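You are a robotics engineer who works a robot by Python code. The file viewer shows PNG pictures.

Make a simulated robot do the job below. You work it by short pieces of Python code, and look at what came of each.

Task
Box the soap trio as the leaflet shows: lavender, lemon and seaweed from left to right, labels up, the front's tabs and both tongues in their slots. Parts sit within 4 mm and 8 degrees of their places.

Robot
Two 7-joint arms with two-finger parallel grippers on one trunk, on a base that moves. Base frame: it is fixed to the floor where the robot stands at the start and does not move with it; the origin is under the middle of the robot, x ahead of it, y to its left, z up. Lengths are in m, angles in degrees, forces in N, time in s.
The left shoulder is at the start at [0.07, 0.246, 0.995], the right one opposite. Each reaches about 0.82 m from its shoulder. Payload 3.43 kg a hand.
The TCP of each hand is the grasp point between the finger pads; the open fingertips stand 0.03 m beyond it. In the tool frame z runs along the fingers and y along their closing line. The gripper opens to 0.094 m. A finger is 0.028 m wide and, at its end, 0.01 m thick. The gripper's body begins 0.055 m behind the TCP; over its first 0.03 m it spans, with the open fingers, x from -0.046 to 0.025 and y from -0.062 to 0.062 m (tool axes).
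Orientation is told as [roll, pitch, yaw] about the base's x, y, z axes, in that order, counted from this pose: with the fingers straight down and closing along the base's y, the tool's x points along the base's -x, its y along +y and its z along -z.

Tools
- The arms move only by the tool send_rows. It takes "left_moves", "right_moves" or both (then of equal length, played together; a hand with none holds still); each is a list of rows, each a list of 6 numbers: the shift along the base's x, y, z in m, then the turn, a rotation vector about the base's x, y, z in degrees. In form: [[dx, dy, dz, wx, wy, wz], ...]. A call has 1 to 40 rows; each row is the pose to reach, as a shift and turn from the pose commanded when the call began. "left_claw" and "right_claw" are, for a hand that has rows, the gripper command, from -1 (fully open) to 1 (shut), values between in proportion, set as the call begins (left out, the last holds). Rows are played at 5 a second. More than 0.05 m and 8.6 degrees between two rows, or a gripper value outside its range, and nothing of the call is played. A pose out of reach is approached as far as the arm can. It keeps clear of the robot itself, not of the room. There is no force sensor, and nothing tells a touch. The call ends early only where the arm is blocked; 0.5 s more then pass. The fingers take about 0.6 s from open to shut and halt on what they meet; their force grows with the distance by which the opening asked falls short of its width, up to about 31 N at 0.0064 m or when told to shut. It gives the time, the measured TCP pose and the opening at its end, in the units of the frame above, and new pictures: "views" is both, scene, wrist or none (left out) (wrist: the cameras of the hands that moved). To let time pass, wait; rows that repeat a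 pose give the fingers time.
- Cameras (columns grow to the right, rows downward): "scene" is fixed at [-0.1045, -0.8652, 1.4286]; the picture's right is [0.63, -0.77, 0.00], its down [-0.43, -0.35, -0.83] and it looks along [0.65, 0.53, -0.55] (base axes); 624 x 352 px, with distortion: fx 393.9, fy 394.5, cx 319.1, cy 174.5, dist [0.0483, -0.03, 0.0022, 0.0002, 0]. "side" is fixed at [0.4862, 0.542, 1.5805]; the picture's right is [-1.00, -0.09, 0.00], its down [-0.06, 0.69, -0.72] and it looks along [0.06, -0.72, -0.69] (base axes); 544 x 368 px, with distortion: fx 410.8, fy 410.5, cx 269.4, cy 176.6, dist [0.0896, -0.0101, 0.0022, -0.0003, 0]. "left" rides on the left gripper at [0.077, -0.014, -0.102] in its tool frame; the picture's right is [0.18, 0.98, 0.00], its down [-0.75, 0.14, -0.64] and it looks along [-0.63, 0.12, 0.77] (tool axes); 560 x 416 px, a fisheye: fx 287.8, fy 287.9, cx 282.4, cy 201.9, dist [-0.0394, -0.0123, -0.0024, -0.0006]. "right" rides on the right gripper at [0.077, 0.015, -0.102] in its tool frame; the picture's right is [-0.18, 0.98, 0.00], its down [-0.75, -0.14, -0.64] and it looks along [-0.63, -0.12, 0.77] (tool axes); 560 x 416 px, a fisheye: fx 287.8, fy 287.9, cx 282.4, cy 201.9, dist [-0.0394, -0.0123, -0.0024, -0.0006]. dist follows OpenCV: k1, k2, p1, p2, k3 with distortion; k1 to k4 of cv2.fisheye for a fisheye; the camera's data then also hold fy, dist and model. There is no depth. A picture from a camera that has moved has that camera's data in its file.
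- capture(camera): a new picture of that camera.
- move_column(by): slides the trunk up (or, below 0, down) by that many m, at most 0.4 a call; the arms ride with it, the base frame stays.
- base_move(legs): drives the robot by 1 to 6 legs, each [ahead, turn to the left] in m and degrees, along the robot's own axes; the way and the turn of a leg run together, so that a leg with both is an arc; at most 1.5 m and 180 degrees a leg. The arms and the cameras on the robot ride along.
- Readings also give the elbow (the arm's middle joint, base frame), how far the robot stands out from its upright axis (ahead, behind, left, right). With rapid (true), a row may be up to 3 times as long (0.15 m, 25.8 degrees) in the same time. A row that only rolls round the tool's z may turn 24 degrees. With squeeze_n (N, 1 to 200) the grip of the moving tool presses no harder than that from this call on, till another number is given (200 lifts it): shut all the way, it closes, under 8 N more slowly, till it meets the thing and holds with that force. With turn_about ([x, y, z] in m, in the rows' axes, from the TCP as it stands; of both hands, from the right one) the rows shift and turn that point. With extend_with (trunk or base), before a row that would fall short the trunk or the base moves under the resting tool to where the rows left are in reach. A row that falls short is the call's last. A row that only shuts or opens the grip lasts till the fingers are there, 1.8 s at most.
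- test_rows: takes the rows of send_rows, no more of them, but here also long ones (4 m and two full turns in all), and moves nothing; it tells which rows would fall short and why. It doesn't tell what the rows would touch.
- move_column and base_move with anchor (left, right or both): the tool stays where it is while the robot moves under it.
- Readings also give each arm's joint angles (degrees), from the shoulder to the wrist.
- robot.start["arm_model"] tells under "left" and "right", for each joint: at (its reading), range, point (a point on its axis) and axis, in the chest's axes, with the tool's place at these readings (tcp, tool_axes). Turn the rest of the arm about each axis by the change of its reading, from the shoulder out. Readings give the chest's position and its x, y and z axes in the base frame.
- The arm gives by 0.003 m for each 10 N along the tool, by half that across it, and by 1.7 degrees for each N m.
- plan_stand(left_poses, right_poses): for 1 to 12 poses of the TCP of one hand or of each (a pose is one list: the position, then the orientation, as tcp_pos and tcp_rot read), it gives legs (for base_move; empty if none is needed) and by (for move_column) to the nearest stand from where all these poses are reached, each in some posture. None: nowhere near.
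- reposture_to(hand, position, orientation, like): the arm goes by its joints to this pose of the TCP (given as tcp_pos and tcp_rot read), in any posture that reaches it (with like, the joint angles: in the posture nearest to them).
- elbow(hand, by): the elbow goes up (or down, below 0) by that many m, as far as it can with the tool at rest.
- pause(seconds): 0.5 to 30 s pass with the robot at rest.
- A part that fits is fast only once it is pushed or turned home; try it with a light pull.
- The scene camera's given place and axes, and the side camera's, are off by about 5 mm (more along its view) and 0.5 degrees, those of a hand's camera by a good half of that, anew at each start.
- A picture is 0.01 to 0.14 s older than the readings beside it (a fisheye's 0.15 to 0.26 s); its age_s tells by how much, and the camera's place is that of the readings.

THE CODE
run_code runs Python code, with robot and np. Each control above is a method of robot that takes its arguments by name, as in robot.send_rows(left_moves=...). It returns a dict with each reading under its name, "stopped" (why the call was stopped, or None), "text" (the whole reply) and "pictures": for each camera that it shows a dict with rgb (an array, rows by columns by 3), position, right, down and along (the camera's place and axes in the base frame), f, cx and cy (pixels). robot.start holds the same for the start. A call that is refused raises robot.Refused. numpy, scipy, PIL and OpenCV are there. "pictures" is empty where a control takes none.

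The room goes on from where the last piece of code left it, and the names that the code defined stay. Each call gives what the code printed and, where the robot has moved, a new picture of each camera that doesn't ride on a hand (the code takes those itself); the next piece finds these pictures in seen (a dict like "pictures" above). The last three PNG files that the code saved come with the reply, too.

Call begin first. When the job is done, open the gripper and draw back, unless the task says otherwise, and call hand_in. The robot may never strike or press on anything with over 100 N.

Request:
begin()

```text
The code runs in /workdir/runs/start0.
time: 0.0
left_tcp_pos: [0.5046, 0.1921, 1.0549]
left_tcp_rot: [0.0, 0.0, 0.0]
left_width: 0.0942
left_joint angles: [162.0, 11.0, 20.2, 83.7, 14.4, -99.7, 49.2]
left_elbow: [0.1867, 0.2914, 1.2568]
right_tcp_pos: [0.3858, -0.1776, 1.0584]
right_tcp_rot: [0.2, -0.1, 0.0]
right_width: 0.094
right_joint angles: [169.6, 36.6, 42.0, 109.6, 0.6, -107.7, 79.2]
right_elbow: [0.1365, -0.4028, 1.2319]
trunk travel left (down, up): [-0.575, 0.265]
robot x, y, heading: [0.002, -0.0025, 0.1]
stands out: [0.566, 0.272, 0.358, 0.481]
chest position: [-0.0003, -0.0001, 0.9952]
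chest axes: [[1.0, 0.0, -0.0001], [0.0, 1.0, 0.0], [0.0001, 0.0, 1.0]]
at 0 s; pictures: scene, side
```

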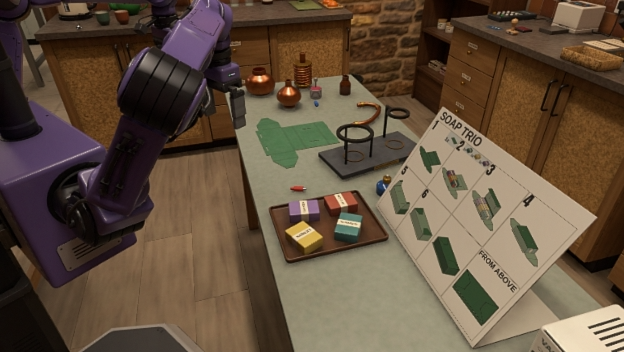

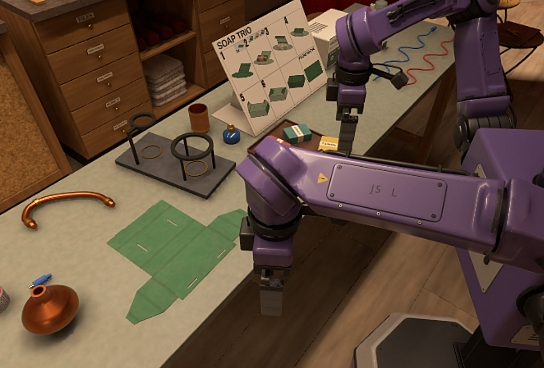

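```python
import numpy as np, cv2, json
from PIL import Image
print(robot.start.keys())
print(robot.start['arm_model'])
for k,v in robot.start['pictures'].items():
    print(k,{a:b for a,b in v.items() if a!='rgb'})
def save(img,name,scale=1):
    im=Image.fromarray(img)
    if scale!=1: im=im.resize((int(im.width*scale),int(im.height*scale)),Image.LANCZOS)
    im.save(name)
L=robot.capture(camera='left'); R=robot.capture(camera='right')
print(L.keys())
print({a:b for a,b in L['pictures']['left'].items() if a!='rgb'})
save(L['pictures']['left']['rgb'],'l.png',2)
save(R['pictures']['right']['rgb'],'r.png',2)
save(robot.start['pictures']['scene']['rgb'],'s.png',3)
```

```text
dict_keys(['stopped', 'text', 'time', 'left_tcp_pos', 'left_tcp_rot', 'left_width', 'left_joint angles', 'left_elbow', 'right_tcp_pos', 'right_tcp_rot', 'right_width', 'right_joint angles', 'right_elbow', 'trunk travel left (down, up)', 'robot x, y, heading', 'stands out', 'chest position', 'chest axes', 'pictures', 'arm_model'])
{'left': {'at': [161.98, 11.05, 20.21, 83.7, 14.41, -99.7, 49.24], 'range': [[-66.0, 170.0], [-23.0, 147.0], [-147.0, 147.0], [2.0, 144.0], [-164.0, 164.0], [-164.0, 164.0], [-172.0, 172.0]], 'point': [[0.0699, 0.1771, 0.0001], [0.0699, 0.2463, 0.0001], [0.0962, 0.263, 0.0811], [0.1848, 0.2917, 0.2636], [0.2915, 0.2647, 0.2786], [0.5054, 0.1928, 0.2506], [0.5055, 0.1928, 0.1956]], 'axis': [[0.0, -1.0, 0.0], [-0.951, 0.0, 0.3092], [-0.3034, -0.1917, -0.9334], [0.2729, 0.921, -0.2779], [-0.9407, 0.316, 0.1234], [-0.656, -0.5654, 0.5], [-0.0004, 0.0002, 1.0]], 'slides': [False, False, False, False, False, False, False], 'tcp': [0.5055, 0.1928, 0.0606], 'tool_axes': [[-1.0, -0.0002, -0.0004], [-0.0002, 1.0, -0.0002], [0.0004, -0.0002, -1.0]]}, 'right': {'at': [169.6, 36.57, 41.99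, 109.55, 0.57, -107.66, 79.17], 'range': [[-66.0, 170.0], [-23.0, 147.0], [-147.0, 147.0], [2.0, 144.0], [-164.0, 164.0], [-164.0, 164.0], [-172.0, 172.0]], 'point': [[0.0699, -0.177, 0.0001], [0.0699, -0.2463, 0.0001], [0.0825, -0.298, 0.0687], [0.1357, -0.4028, 0.2365], [0.2235, -0.3386, 0.2588], [0.3845, -0.1781, 0.254], [0.3846, -0.178, 0.199]], 'axis': [[0.0, -1.0, 0.0], [0.9836, 0.0, -0.1804], [0.1449, -0.5958, 0.7899], [-0.5782, 0.5969, 0.5563], [0.7082, 0.7057, -0.0213], [0.8513, -0.1606, -0.4995], [0.001, 0.0011, -1.0]], 'slides': [False, False, False, False, False, False, False], 'tcp': [0.3847, -0.1779, 0.064], 'tool_axes': [[-1.0, -0.0018, -0.001], [-0.0018, 1.0, 0.0011], [0.001, 0.0011, -1.0]]}}
scene {'position': array([-0.1045, -0.8652,  1.4286]), 'right': array([ 0.6328, -0.7743,  0.    ]), 'down': array([-0.4262, -0.3483, -0.8349]), 'along': array([ 0.6465,  0.5283, -0.5505]), 'f': 393.9, 'cx': 319.1, 'cy': 174.5, 'fy': 394.5, 'dist': array([ 0.0483, -0.03  ,  0.0022,  0.0002,  0.    ]), 'model': 'radial', 'age_s': 0.05}
right {'position': array([ 0.3079, -0.1639,  1.1605]), 'right': array([0.1816, 0.9833, 0.0011]), 'down': array([ 0.752 , -0.1397,  0.6441]), 'along': array([ 0.6336, -0.1161, -0.7649]), 'f': 287.8, 'cx': 282.4, 'cy': 201.9, 'fy': 287.9, 'dist': array([-0.0394, -0.0123, -0.0024, -0.0006]), 'model': 'fisheye', 'age_s': 0.159}
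left {'position': array([0.4284, 0.1785, 1.1566]), 'right': array([-1.834e-01,  9.831e-01,  3.000e-04]), 'down': array([0.7539, 0.1405, 0.6419]), 'along': array([ 0.6309,  0.118 , -0.7668]), 'f': 287.8, 'cx': 282.4, 'cy': 201.9, 'fy': 287.9, 'dist': array([-0.0394, -0.0123, -0.0024, -0.0006]), 'model': 'fisheye', 'age_s': 0.246}
side {'position': array([0.4862, 0.542 , 1.5805]), 'right': array([-0.9964, -0.085 ,  0.    ]), 'down': array([-0.0587,  0.6878, -0.7235]), 'along': array([ 0.0615, -0.7209, -0.6903]), 'f': 410.8, 'cx': 269.4, 'cy': 176.6, 'fy': 410.5, 'dist': array([ 0.0896, -0.0101,  0.0022, -0.0003,  0.    ]), 'model': 'radial', 'age_s': 0.034}
dict_keys(['stopped', 'text', 'taken', 'pictures'])
{'position': array([0.4284, 0.1785, 1.1566]), 'right': array([-1.834e-01,  9.831e-01,  3.000e-04]), 'down': array([0.7539, 0.1405, 0.6419]), 'along': array([ 0.6309,  0.118 , -0.7668]), 'f': 287.8, 'cx': 282.4, 'cy': 201.9, 'fy': 287.9, 'dist': array([-0.0394, -0.0123, -0.0024, -0.0006]), 'model': 'fisheye', 'age_s': 0.246}
at 0 s; pictures: l.png, r.png, s.png
```

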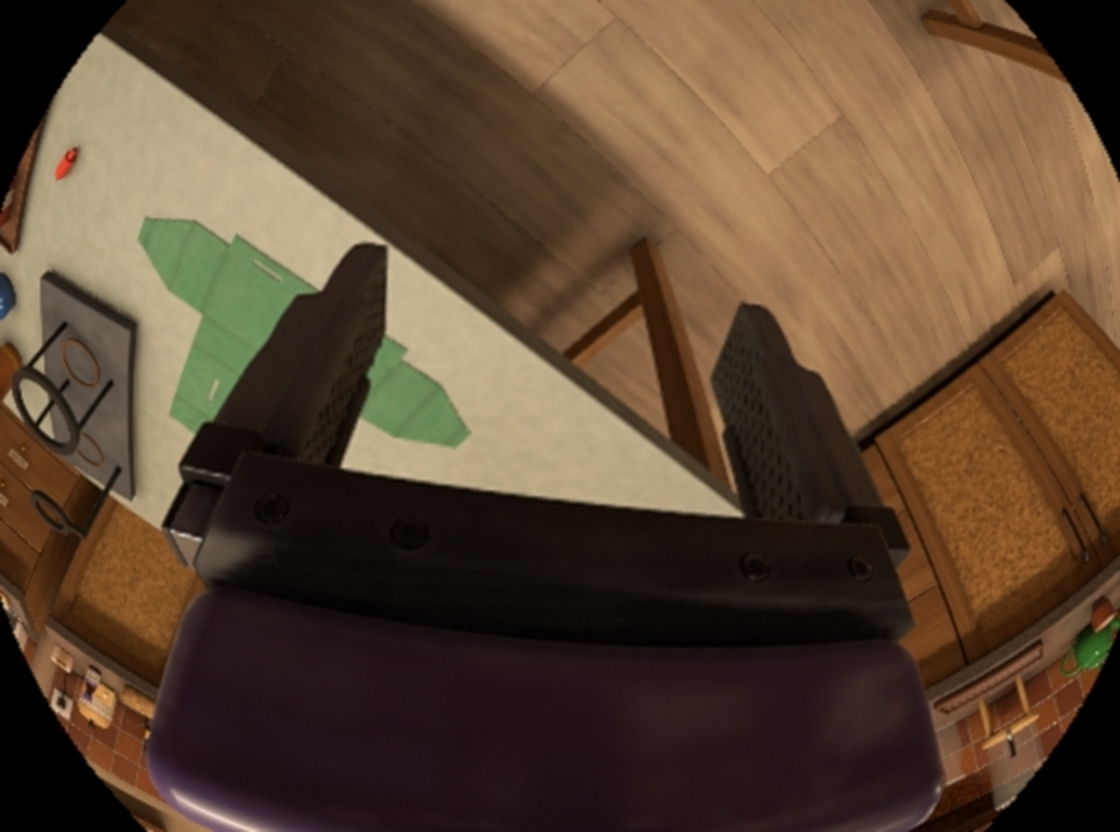

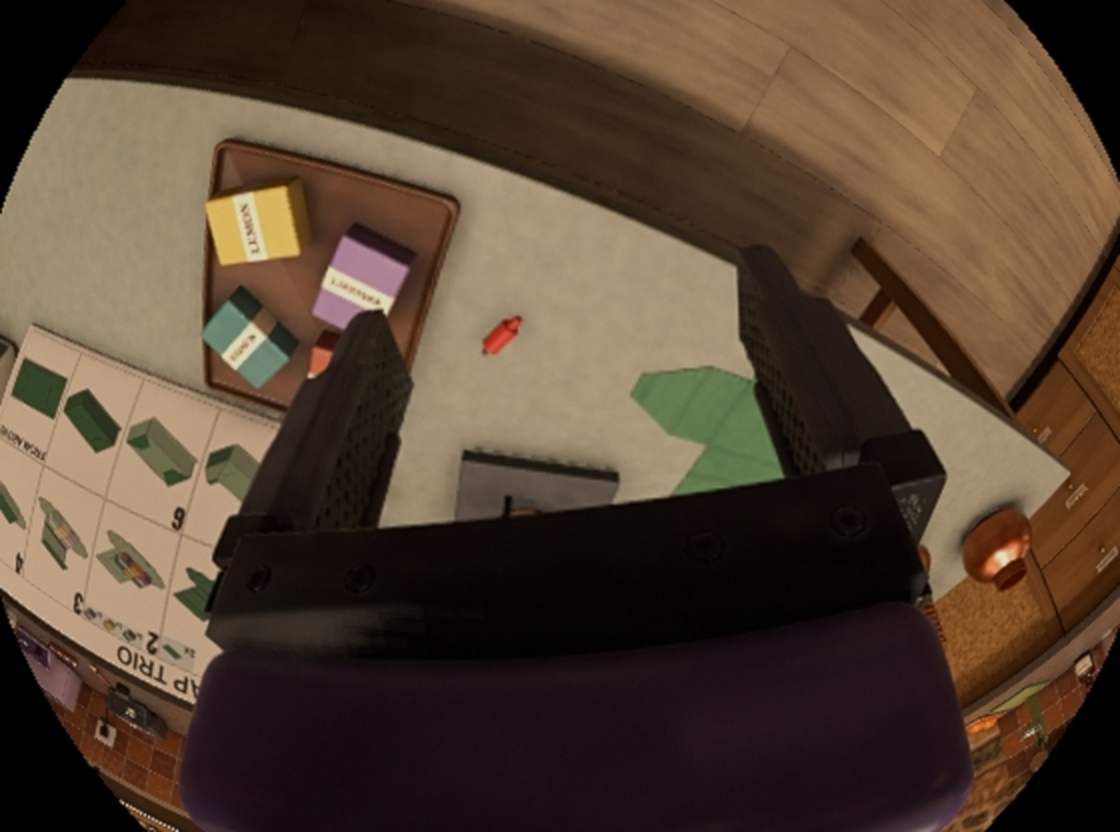

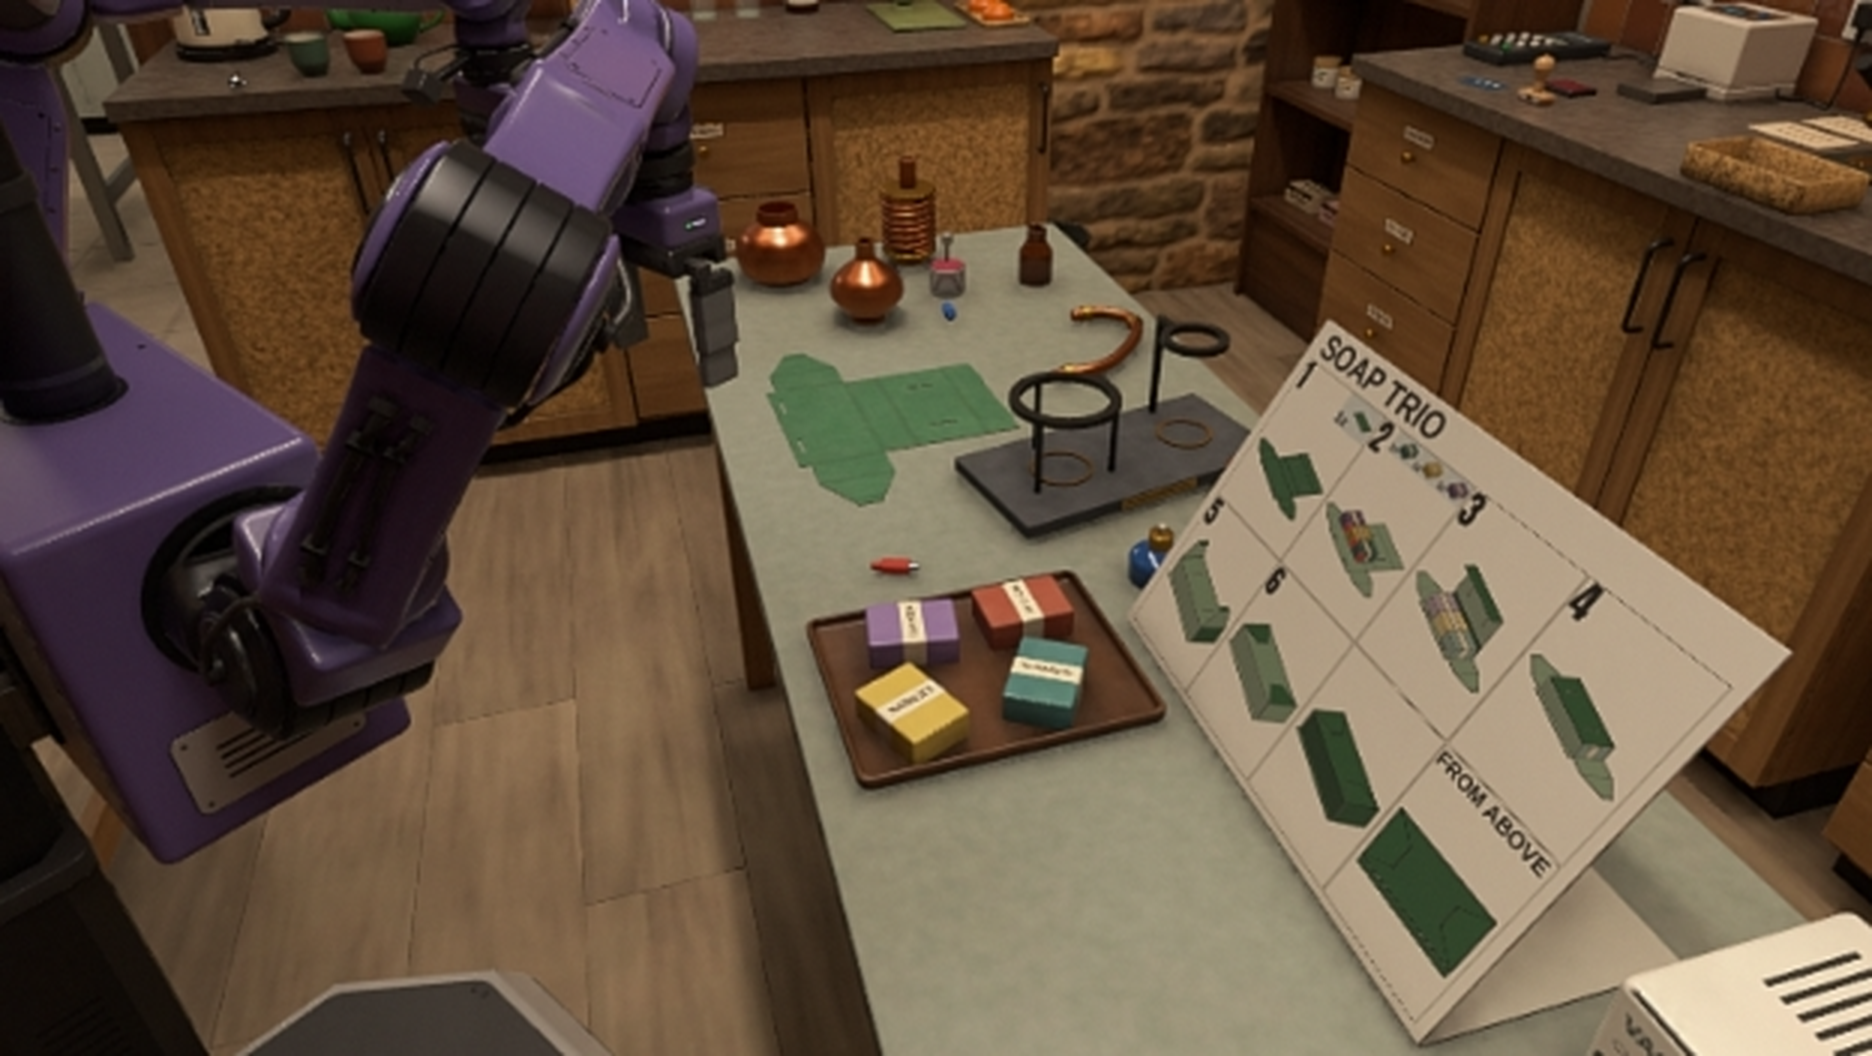

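```python
import time
from scipy.spatial.transform import Rotation as Rot
def Kmat(c): return np.array([[c['f'],0,c['cx']],[0,c['fy'],c['cy']],[0,0,1.]])
def Rcam(c): return np.array([c['right'],c['down'],c['along']])
def ray(c,uv):
    p=np.array(uv,float).reshape(-1,1,2)
    if c['model']=='fisheye':
        xd=(p[:,0,0]-c['cx'])/c['f']; yd=(p[:,0,1]-c['cy'])/c['fy']
        td=np.hypot(xd,yd); t=td.copy(); k=c['dist']
        for i in range(20):
            t=t-(t*(1+k[0]*t**2+k[1]*t**4+k[2]*t**6+k[3]*t**8)-td)/(1+3*k[0]*t**2+5*k[1]*t**4+7*k[2]*t**6+9*k[3]*t**8)
        s=np.sin(t)/np.maximum(td,1e-9)
        d=np.stack([xd*s,yd*s,np.cos(t)],1)
    else:
        q=cv2.undistortPoints(p,Kmat(c),np.array(c['dist'])).reshape(-1,2)
        d=np.c_[q,np.ones(len(q))]
    d=d@Rcam(c); d/=np.linalg.norm(d,axis=1,keepdims=True)
    return d if np.ndim(uv)>1 else d[0]
def proj(c,P):
    P0=np.array(P,float); Q=(P0.reshape(-1,3)-c['position'])@Rcam(c).T
    if c['model']=='fisheye':
        r=np.hypot(Q[:,0],Q[:,1]); t=np.arctan2(r,Q[:,2]); k=c['dist']
        td=t*(1+k[0]*t**2+k[1]*t**4+k[2]*t**6+k[3]*t**8)
        uv=np.stack([c['cx']+c['f']*td*Q[:,0]/np.maximum(r,1e-9),c['cy']+c['fy']*td*Q[:,1]/np.maximum(r,1e-9)],1)
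    else:
        x=Q[:,0]/Q[:,2]; y=Q[:,1]/Q[:,2]; r2=x*x+y*y; k1,k2,p1,p2,k3=c['dist']
        g=1+k1*r2+k2*r2**2+k3*r2**3
        xd=x*g+2*p1*x*y+p2*(r2+2*x*x); yd=y*g+p1*(r2+2*y*y)+2*p2*x*y
        uv=np.stack([c['cx']+c['f']*xd,c['cy']+c['fy']*yd],1)
    return uv if P0.ndim>1 else uv[0]
def onz(c,uv,z):
    d=ray(c,uv); t=(z-c['position'][2])/d[...,2]
    return c['position']+d*(t[...,None] if np.ndim(t) else t)
def tri(*obs):
    A=np.zeros((3,3)); b=np.zeros(3)
    for c,uv in obs:
        d=ray(c,uv); M=np.eye(3)-np.outer(d,d); A+=M; b+=M@c['position']
    P=np.linalg.solve(A,b)
    return P,[float(np.round(np.linalg.norm(proj(c,P)-uv),2)) for c,uv in obs]
np.set_printoptions(precision=4,suppress=True,linewidth=160)
S0=robot.start['pictures']
sc,sd,l0,r0=S0['scene'],S0['side'],L['pictures']['left'],R['pictures']['right']
print('red',tri((sc,(894/3,566/3)),(r0,(502/2,336/2)),(l0,(67/2,163/2))))
print('tip',tri((sc,(862/3,505/3)),(r0,(631/2,397/2)),(l0,(138/2,238/2))))
print('tipL',tri((sd,(134,324)),(l0,(459/2,446/2))))
save(sd['rgb'],'sd.png',3)
```

```text
red (array([ 0.5426, -0.2549,  0.7892]), [2.78, 2.03, 2.87])
tip (array([ 0.6156, -0.1588,  0.7891]), [1.56, 3.53, 1.5])
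tipL (array([0.7959, 0.1547, 0.784 ]), [3.17, 3.4])
at 0 s; pictures: sd.png
```

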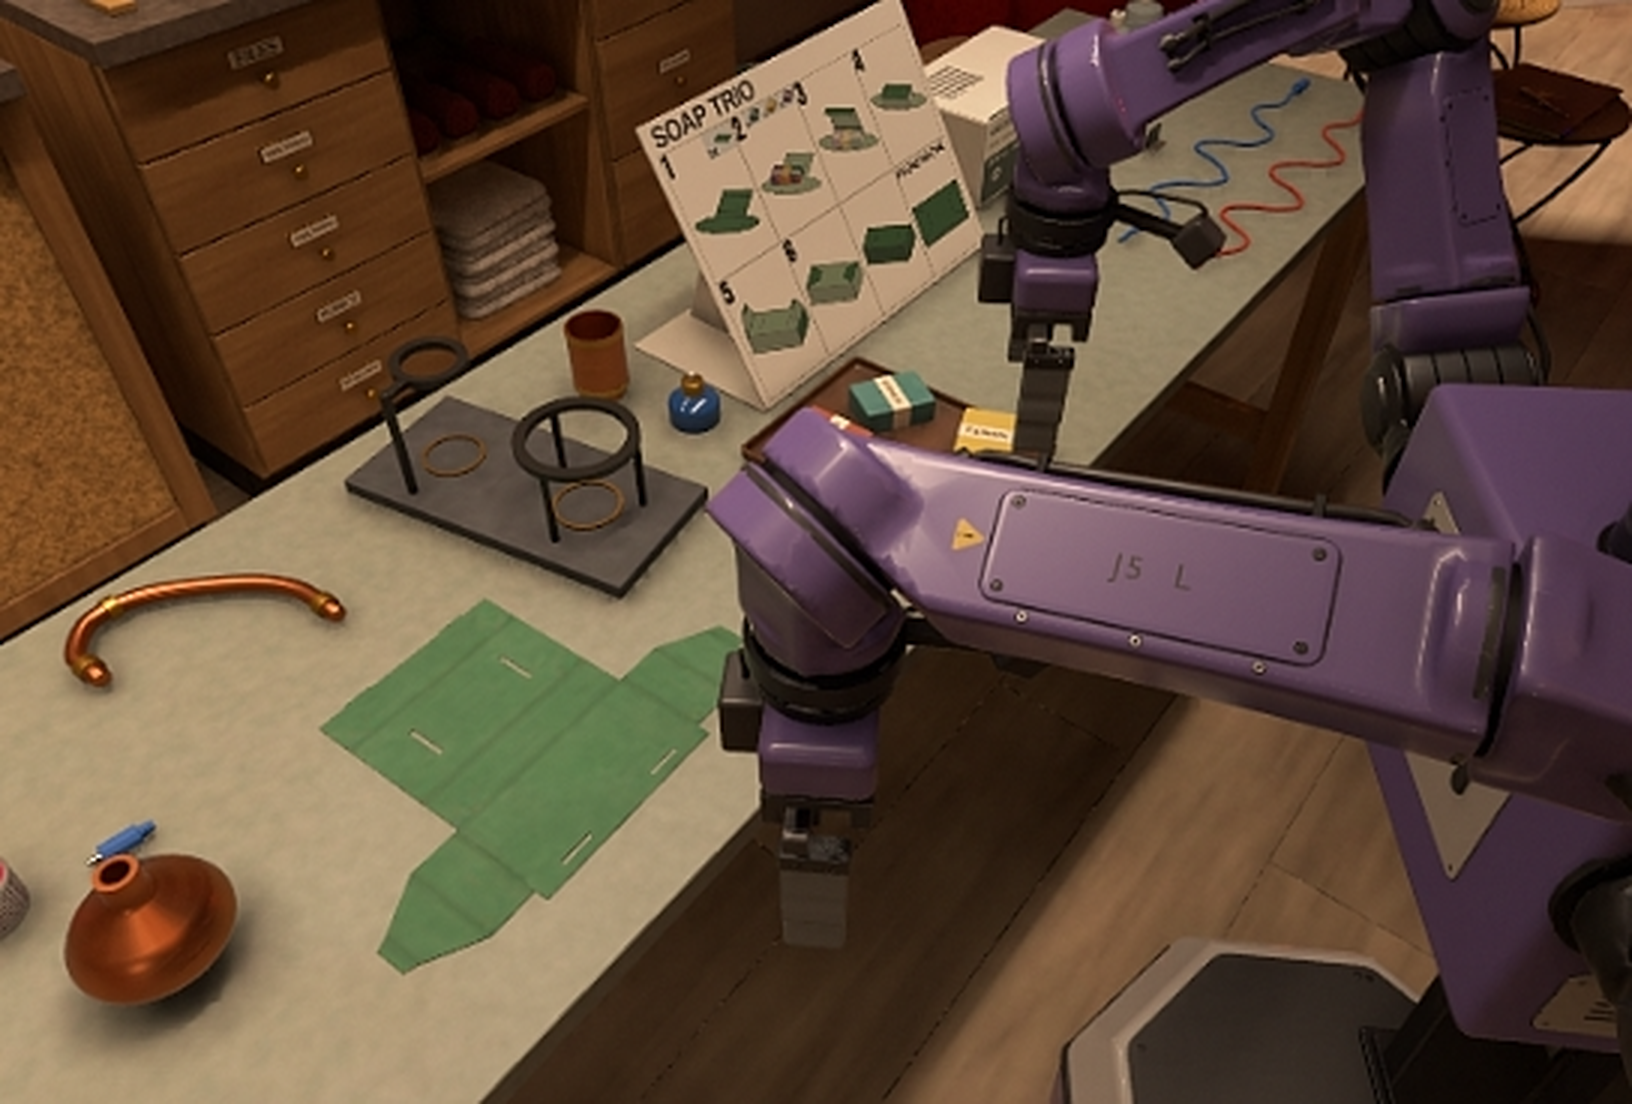

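```python
def ortho(c,origin,ex,ey,xr,yr,res=0.001,grid=None):
    # image: columns along ex, rows along -ey
    xs=np.arange(xr[0],xr[1],res); ys=np.arange(yr[1],yr[0],-res)
    X,Y=np.meshgrid(xs,ys)
    P=np.array(origin)+X[...,None]*np.array(ex)+Y[...,None]*np.array(ey)
    uv=proj(c,P.reshape(-1,3)).reshape(X.shape+(2,)).astype(np.float32)
    back=((P-c['position'])@c['along'])<0
    uv[back]=-10
    im=cv2.remap(c['rgb'],uv[...,0],uv[...,1],cv2.INTER_CUBIC)
    if grid:
        ov=im.copy()
        for g in np.arange(np.ceil(xr[0]/grid),np.floor(xr[1]/grid)+1):
            u=int(round((g*grid-xr[0])/res)); cv2.line(ov,(u,0),(u,im.shape[0]),(255,255,255),1); 
        for g in np.arange(np.ceil(yr[0]/grid),np.floor(yr[1]/grid)+1):
            v=int(round((yr[1]-g*grid)/res)); cv2.line(ov,(0,v),(im.shape[1],v),(255,255,255),1); 
        im=cv2.addWeighted(ov,0.25,im,0.75,0)
        for g in np.arange(np.ceil(xr[0]/grid),np.floor(xr[1]/grid)+1):
            u=int(round((g*grid-xr[0])/res)); cv2.putText(im,'%.0f'%(g*grid*1000),(u+2,12),0,0.4,(255,255,0),1)
        for g in np.arange(np.ceil(yr[0]/grid),np.floor(yr[1]/grid)+1):
            v=int(round((yr[1]-g*grid)/res)); cv2.putText(im,'%.0f'%(g*grid*1000),(2,v-2),0,0.4,(255,255,0),1)
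    return im
save(ortho(sc,[0,0,0.785],[1,0,0],[0,1,0],(0,1.4),(-1.0,0.6),0.0015,0.1),'a.png')
save(ortho(sd,[0,0,0.785],[1,0,0],[0,1,0],(0,1.4),(-1.0,0.6),0.0015,0.1),'b.png')
```

```text
at 0 s; pictures: a.png, b.png
```

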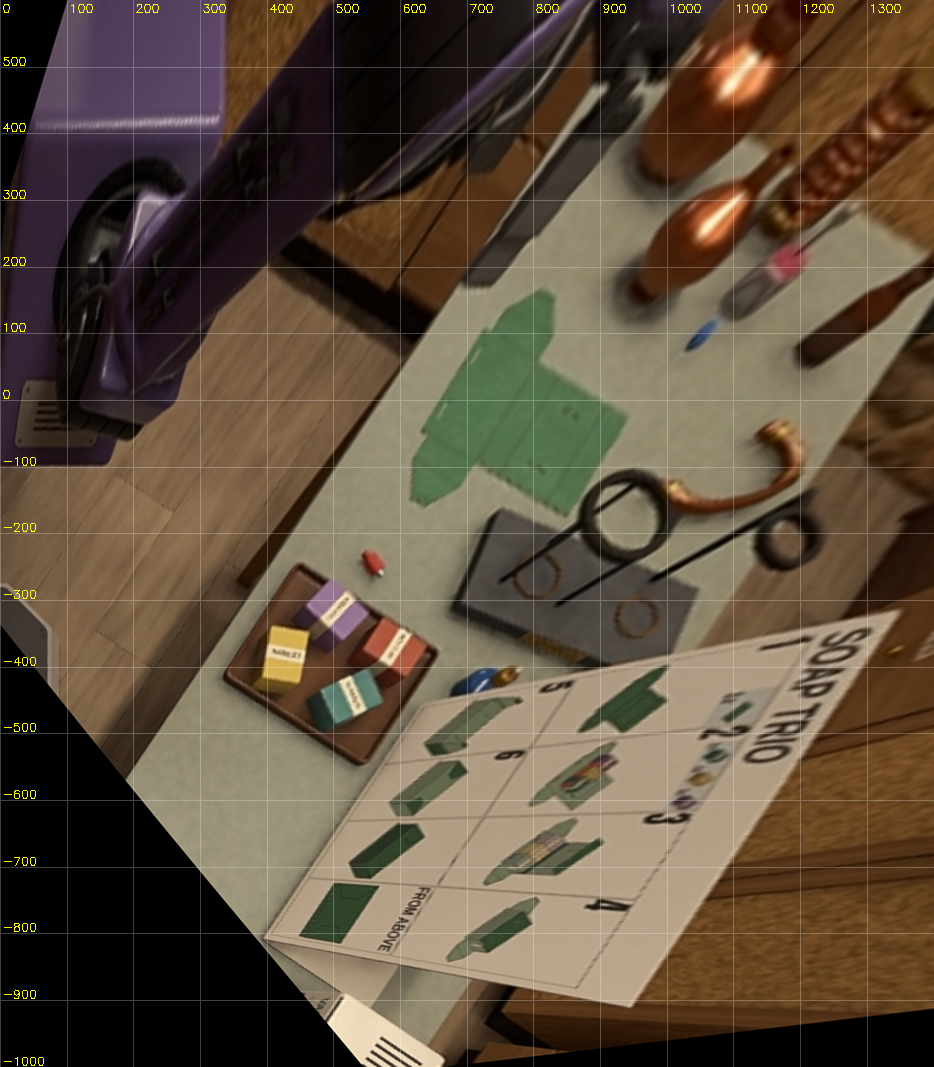

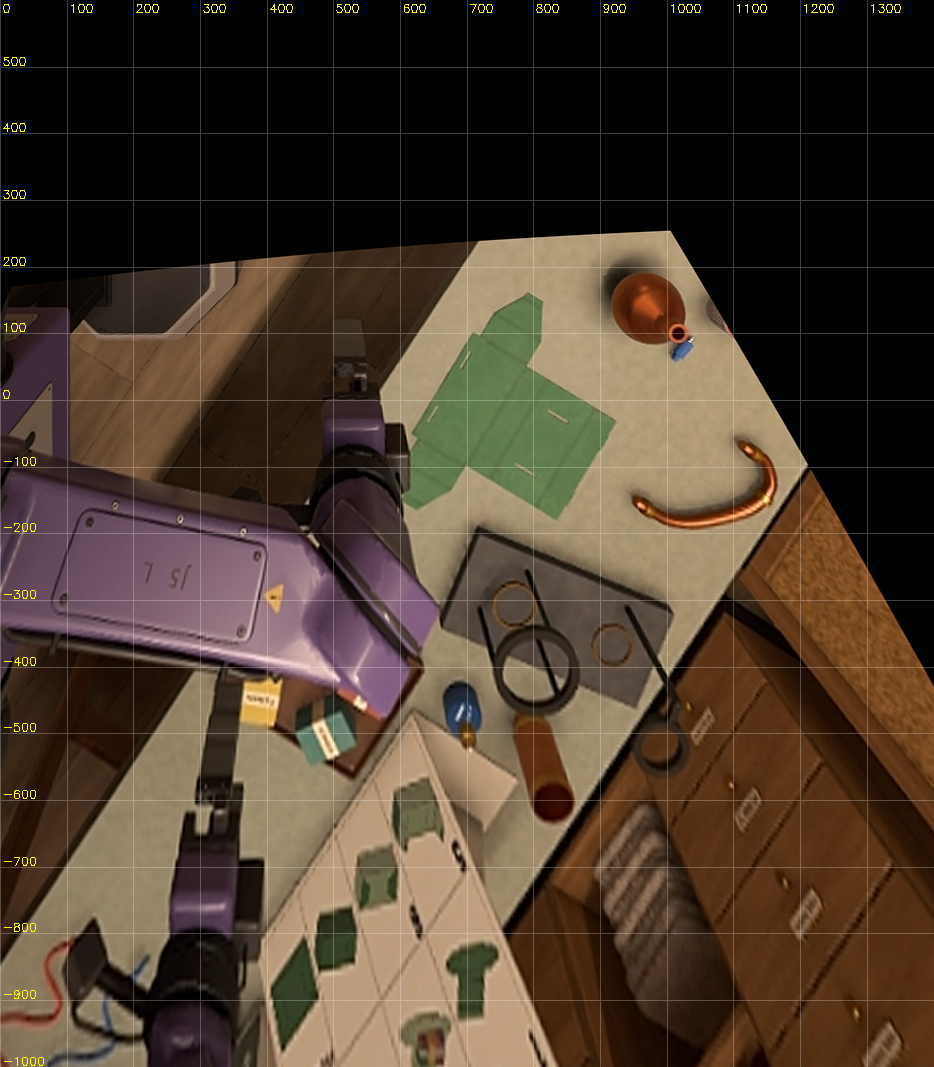

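```python
R0=np.diag([-1.,1.,-1.])
def rpy2R(r): return Rot.from_euler('xyz',r,degrees=True).as_matrix()@R0
def R2rpy(Rm): return Rot.from_matrix(Rm@R0).as_euler('xyz',degrees=True)
last=dict(robot.start)
CMD={h:[np.array(last[h+'_tcp_pos']),rpy2R(last[h+'_tcp_rot'])] for h in('left','right')}
def meas(h): return np.array(last[h+'_tcp_pos']),rpy2R(last[h+'_tcp_rot'])
def upd(r):
    global last
    for k,v in r.items():
        if k not in('pictures',): last[k]=v
    return r
def sync(h=None):
    for hh in ([h] if h else ['left','right']): CMD[hh]=list(meas(hh))
def rows_for(h,poses):
    p0,Rm0=CMD[h]
    return [list(map(float,np.r_[p-p0,Rot.from_matrix(Rm@Rm0.T).as_rotvec(degrees=True)])) for p,Rm in poses]
def interp(a,b,n):
    rv=Rot.from_matrix(b[1]@a[1].T).as_rotvec()
    return [(a[0]+(b[0]-a[0])*i/n,Rot.from_rotvec(rv*i/n).as_matrix()@a[1]) for i in range(1,n+1)]
def nsteps(a,b,ds,da):
    return max(1,int(np.ceil(np.linalg.norm(b[0]-a[0])/ds-1e-6)),int(np.ceil(np.degrees(Rot.from_matrix(b[1]@a[1].T).magnitude())/da-1e-6)))
def path(h,wps,ds=0.03,da=6):
    cur=CMD[h]; out=[]
    for w in wps:
        w=(np.array(w[0],float),w[1]); out+=interp(cur,w,nsteps(cur,w,ds,da)); cur=w
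    return out
def play(left=None,right=None,lclaw=None,rclaw=None,views='none',verbose=True,**kw):
    P={'left':left,'right':right}; C={'left':lclaw,'right':rclaw}
    P={h:list(v) for h,v in P.items() if v}
    n=max(len(v) for v in P.values())
    for h in P: P[h]+= [P[h][-1]]*(n-len(P[h]))
    for i in range(0,n,40):
        a={}
        for h in P:
            a[h+'_moves']=rows_for(h,P[h][i:i+40])
            if C[h] is not None and i==0: a[h+'_claw']=float(C[h])
        if views!='none' and i+40>=n: a['views']=views
        r=upd(robot.send_rows(**a,**kw))
        if r['stopped']:
            print('STOPPED',r['stopped']); print(r['text']); sync(); return r
        for h in P: CMD[h]=[np.array(P[h][min(i+40,n)-1][0]),P[h][min(i+40,n)-1][1]]
    if verbose:
        for h in P:
            p,Rm=meas(h)
            print(h,'pos',p,'rot',last[h+'_tcp_rot'],'err mm',np.round((p-CMD[h][0])*1000,1),'deg %.1f'%np.degrees(Rot.from_matrix(Rm@CMD[h][1].T).magnitude()),'w',last[h+'_width'],'t',last['time'])
    return r
def go(h,*wps,ds=0.03,da=6,claw=None,**kw):
    pp=path(h,wps,ds,da)
    return play(**{h:pp,h[0]+'claw':claw},**kw)
def test(h,*wps):
    pp=path(h,wps,0.1,20)[:40]
    r=robot.test_rows(**{h+'_moves':rows_for(h,pp)}); print(r['text']); return r
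def cap(cam): return robot.capture(camera=cam)['pictures'][cam]
# leaflet corners
TL=tri((sc,(1328/3,321/3)),(sd,(637/3,124/3))); BL=tri((sc,(1129/3,620/3)),(sd,(764/3,410/3))); BR=tri((sc,(1423/3,1044/3)),(sd,(984/3,250/3)))
print(TL,BL,BR)
print(tri((sc,(1066/3,396/3)),(sd,(577/3,438/3))),tri((sc,(1195/3,339/3)),(sd,(428/3,358/3))),tri((sc,(867/3,240/3)),(sd,(117/3,872/3))))
```

```text
(array([ 0.7401, -0.5461,  1.052 ]), [0.27, 0.21]) (array([ 0.62  , -0.4639,  0.7884]), [1.09, 0.92]) (array([ 0.3893, -0.8089,  0.7841]), [3.21, 1.54])
(array([ 0.7658, -0.2871,  0.8883]), [2.02, 2.26]) (array([ 0.9087, -0.3482,  0.9184]), [0.94, 1.07]) (array([0.9518, 0.1545, 0.8917]), [2.08, 4.36])
at 0 s; pictures: none, as the robot has not moved
```

```python
LB=BL[0]; le=(BR[0]-BL[0]); le[2]=0; LW=np.linalg.norm(le); le/=LW
lu=TL[0]-BL[0]; lu-=le*(lu@le); LH=np.linalg.norm(lu); lu/=LH; ln=np.cross(le,lu)
print(LW,LH,le,lu,ln)
CAMT={'left':np.array([0.077,-0.014,-0.102]),'right':np.array([0.077,0.015,-0.102])}
def campose(h,campos,Rm): return (np.array(campos)-Rm@CAMT[h],Rm)
Rl=rpy2R([0,-38,-33.5])
tgt=LB+le*0.11+lu*0.16
w=campose('right',tgt+ln*0.24,Rl); print(w[0], (w[0]-LB)@ln)
test('right',w)
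```

```text
0.4150744270508673 0.301156076634277 [-0.556  -0.8312  0.    ] [ 0.4017 -0.2687  0.8754] [-0.7277  0.4867  0.4833]
[ 0.5432 -0.5621  1.0115] 0.11590771378931183
every row is in reach
at 0 s; pictures: scene, side
```

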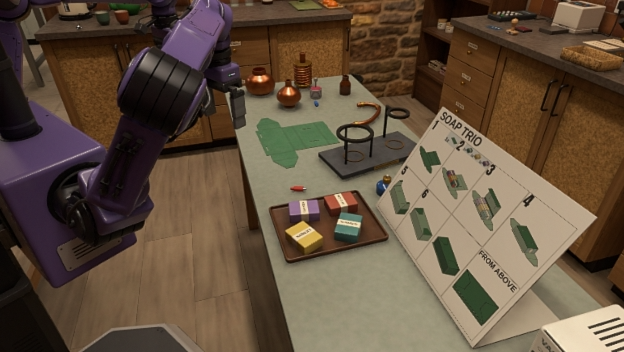

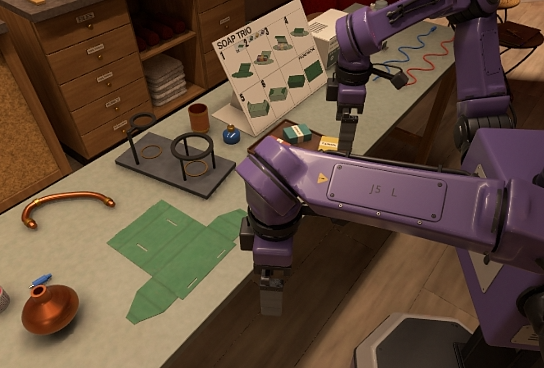

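```python
Rl=rpy2R([0,-38,-33.5])
w=campose('right',LB+le*0.11+lu*0.18+ln*0.24,Rl)
go('right',(w[0]+ln*0.06,Rl),w)
c1=cap('right')
save(c1['rgb'][::-1,::-1],'a.png',2)
save(ortho(c1,LB,le,lu,(0,0.3),(0,0.3),0.0003),'b.png')
```

```text
right pos [ 0.5512 -0.567   1.0311] rot [-0.1, -38.1, -33.3] err mm [-0.   0.5  2.1] deg 0.2 w 0.094 t 3.8
at 4 s; pictures: scene, side, a.png, b.png
```

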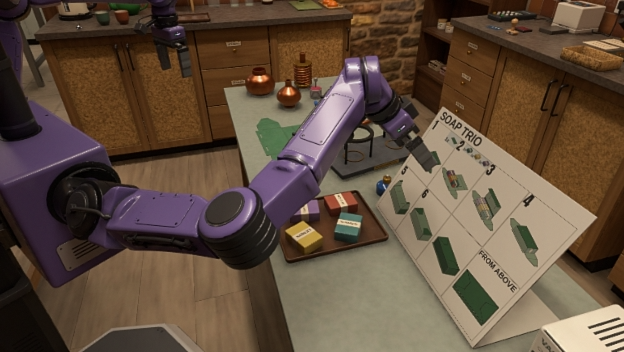

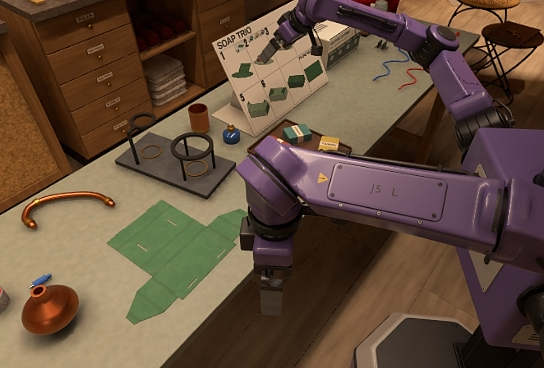

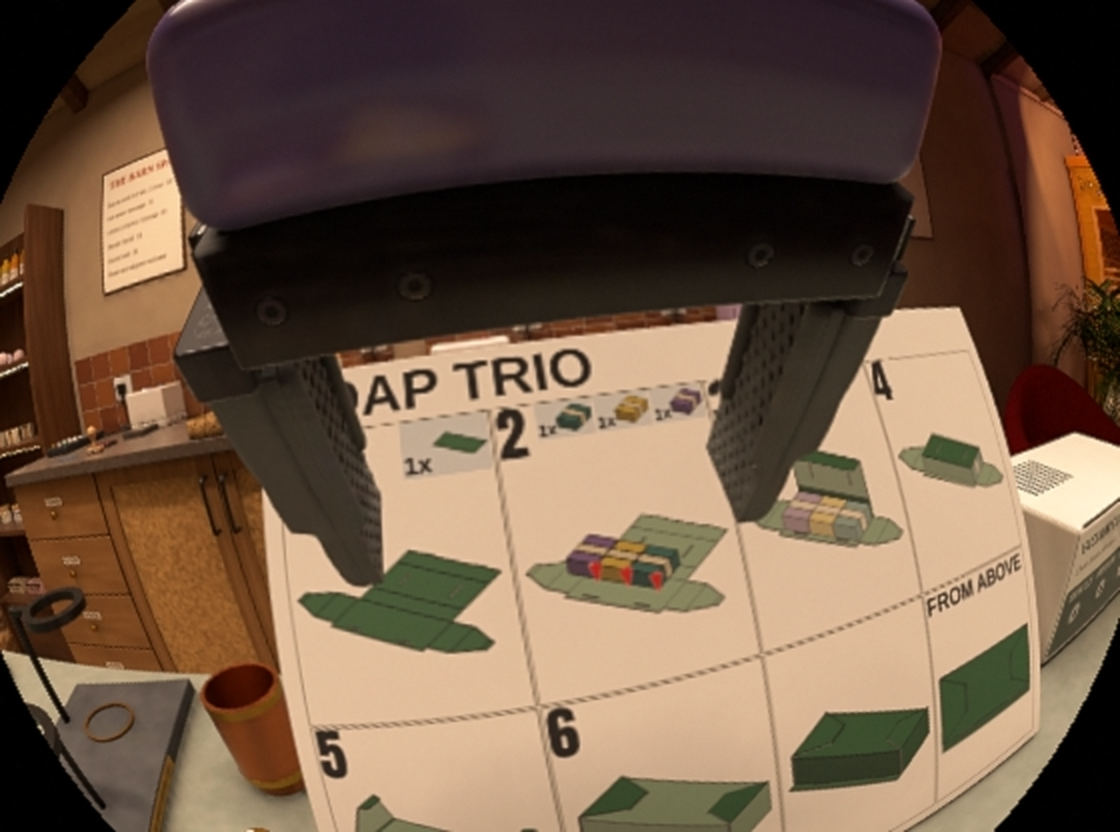

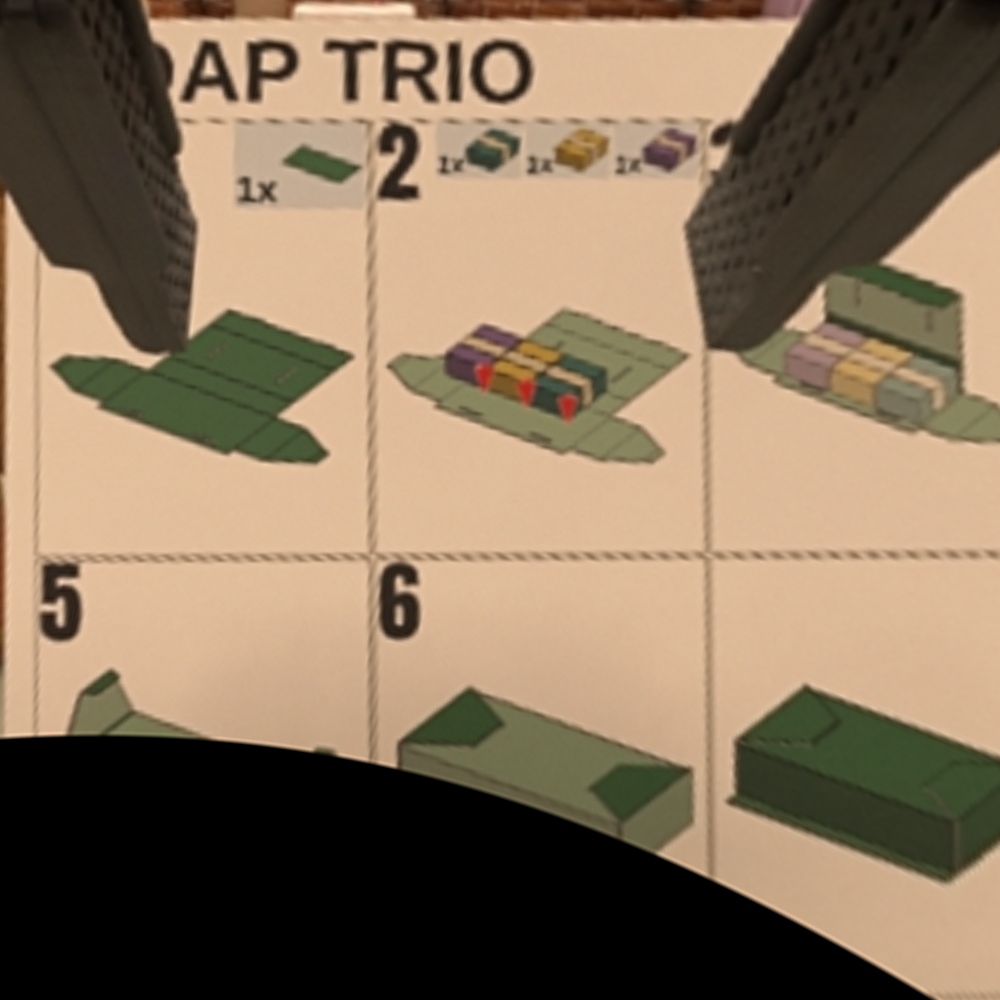

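```python
def lookleaf(a,b,d=0.19):
    w=campose('right',LB+le*(a-0.012)+lu*(b-0.005)+ln*d,Rl)
    go('right',w)
    c=cap('right')
    return c,ortho(c,LB,le,lu,(a-0.06,a+0.06),(b-0.05,b+0.05),0.00012)
LF={}
for n,(a,b) in {'2':(0.162,0.185),'3':(0.263,0.185),'4':(0.362,0.185)}.items():
    LF[n],im=lookleaf(a,b); save(im,'p%s.png'%n)
```

```text
right pos [ 0.5649 -0.6255  1.0054] rot [-0.2, -38.0, -33.3] err mm [-0.5 -0.4  0.6] deg 0.2 w 0.094 t 4.9
right pos [ 0.5093 -0.7092  1.0063] rot [0.0, -38.1, -33.3] err mm [ 0.1 -0.2  1.5] deg 0.2 w 0.094 t 6.3
right pos [ 0.4538 -0.7923  1.007 ] rot [0.0, -38.1, -33.3] err mm [-0.4 -1.   2.2] deg 0.2 w 0.094 t 7.6
at 8 s; pictures: scene, side, p2.png, p3.png, p4.png
```

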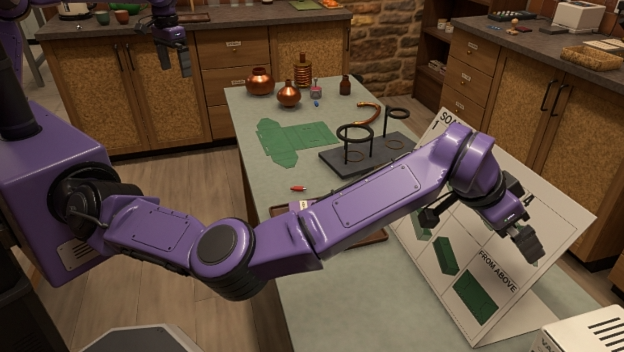

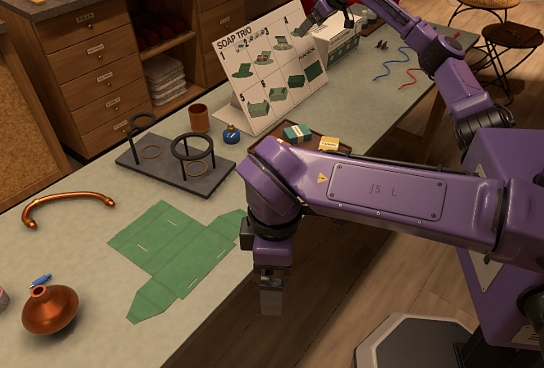

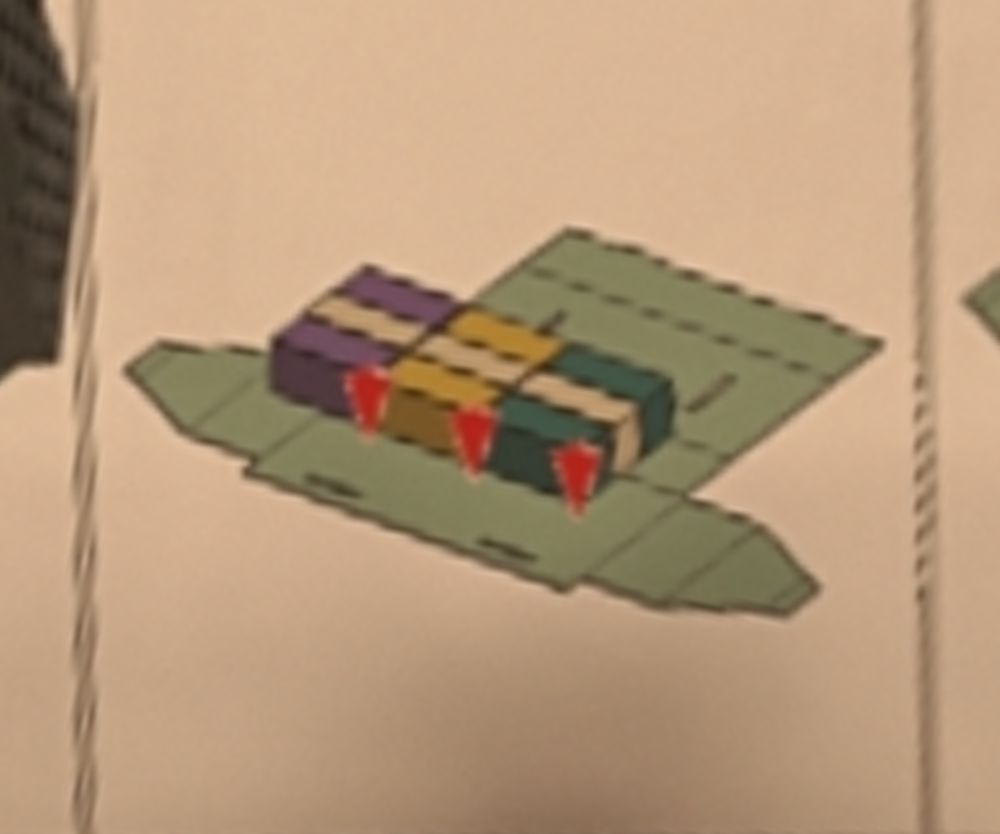

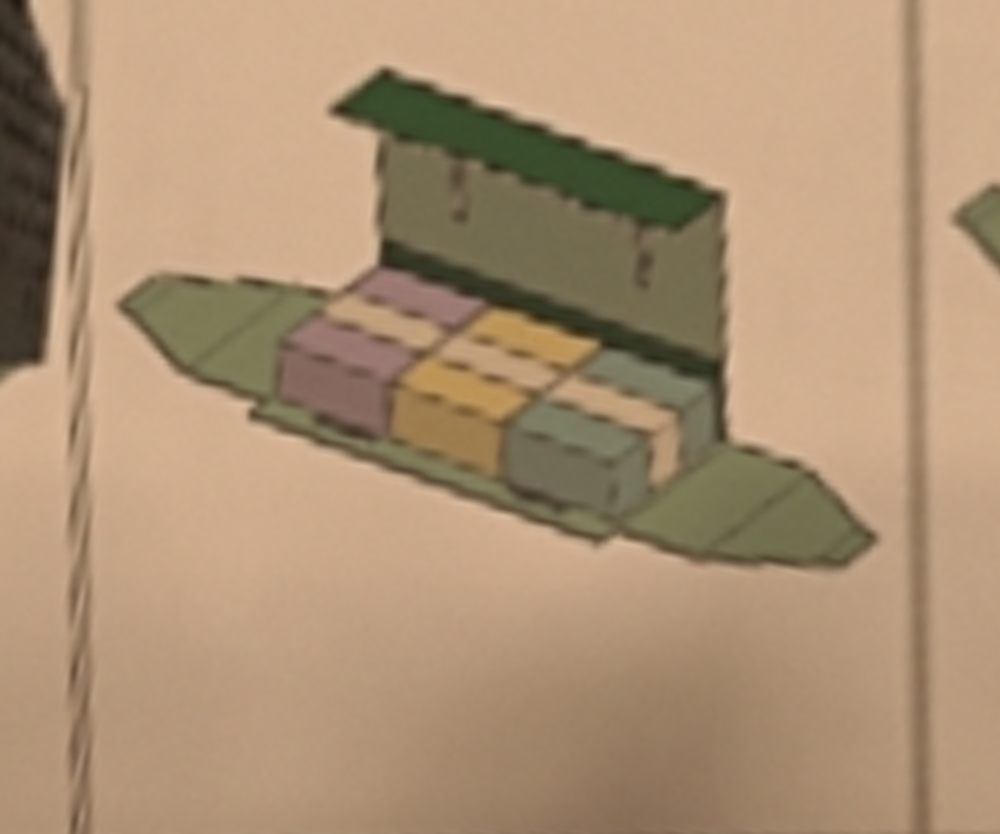

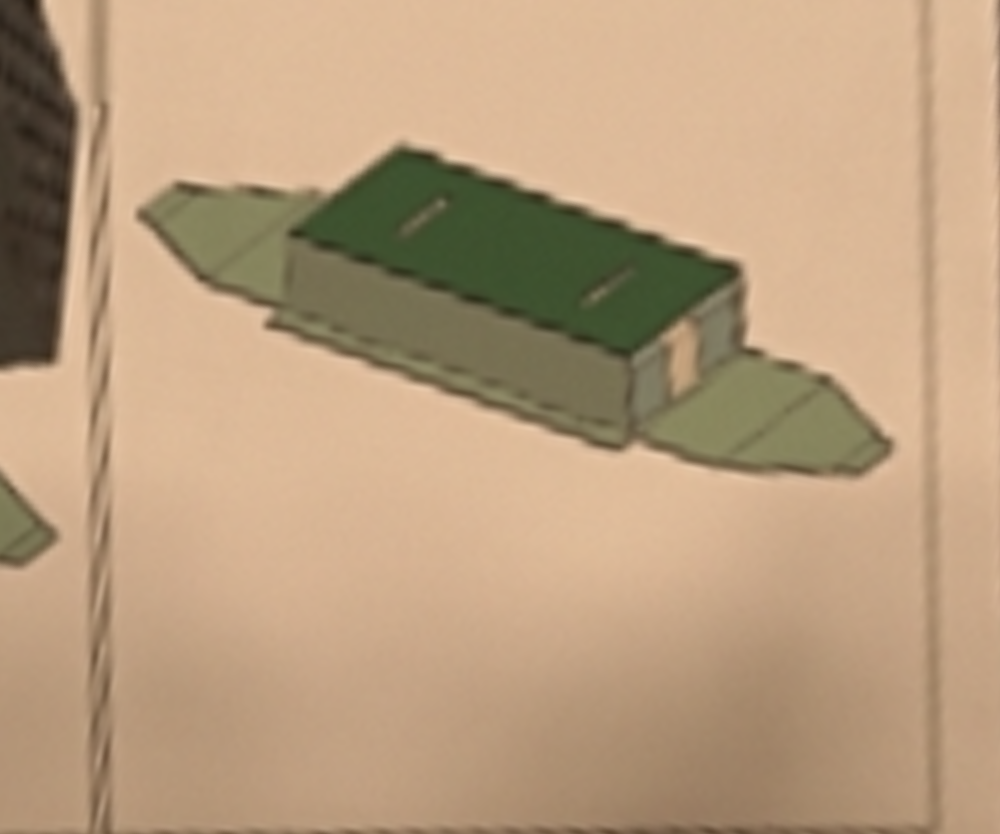

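```python
ims={}
for n,(a,b) in {'8':(0.362,0.075),'7':(0.263,0.075),'6':(0.162,0.075),'5':(0.062,0.075)}.items():
    c,im=lookleaf(a,b+0.01); LF[n]=c; ims[n]=ortho(c,LB,le,lu,(a-0.055,a+0.055),(b-0.055,b+0.04),0.00013)
save(np.hstack([ims['5'],ims['6']]),'a.png'); save(np.hstack([ims['7'],ims['8']]),'b.png')
w=campose('right',LB+le*0.08+lu*0.15+ln*0.33,Rl)
go('right',w)
```

```text
right pos [ 0.4139 -0.7663  0.917 ] rot [-0.2, -38.2, -33.3] err mm [-0.1 -1.8 -0.3] deg 0.3 w 0.094 t 8.9
right pos [ 0.469  -0.6821  0.917 ] rot [-0.1, -38.1, -33.4] err mm [-0.   0.1 -0.3] deg 0.1 w 0.094 t 10.3
right pos [ 0.5249 -0.5974  0.9163] rot [-0.2, -38.1, -33.4] err mm [-0.3  0.8 -1. ] deg 0.2 w 0.094 t 11.7
right pos [ 0.582  -0.5132  0.9178] rot [-0.2, -38.1, -33.4] err mm [1.2 1.9 0.5] deg 0.2 w 0.094 t 13.1
right pos [ 0.4888 -0.4882  1.0463] rot [-0.2, -38.1, -33.3] err mm [-1.6  2.5  0.1] deg 0.2 w 0.094 t 14.9
at 15 s; pictures: scene, side, a.png, b.png
```

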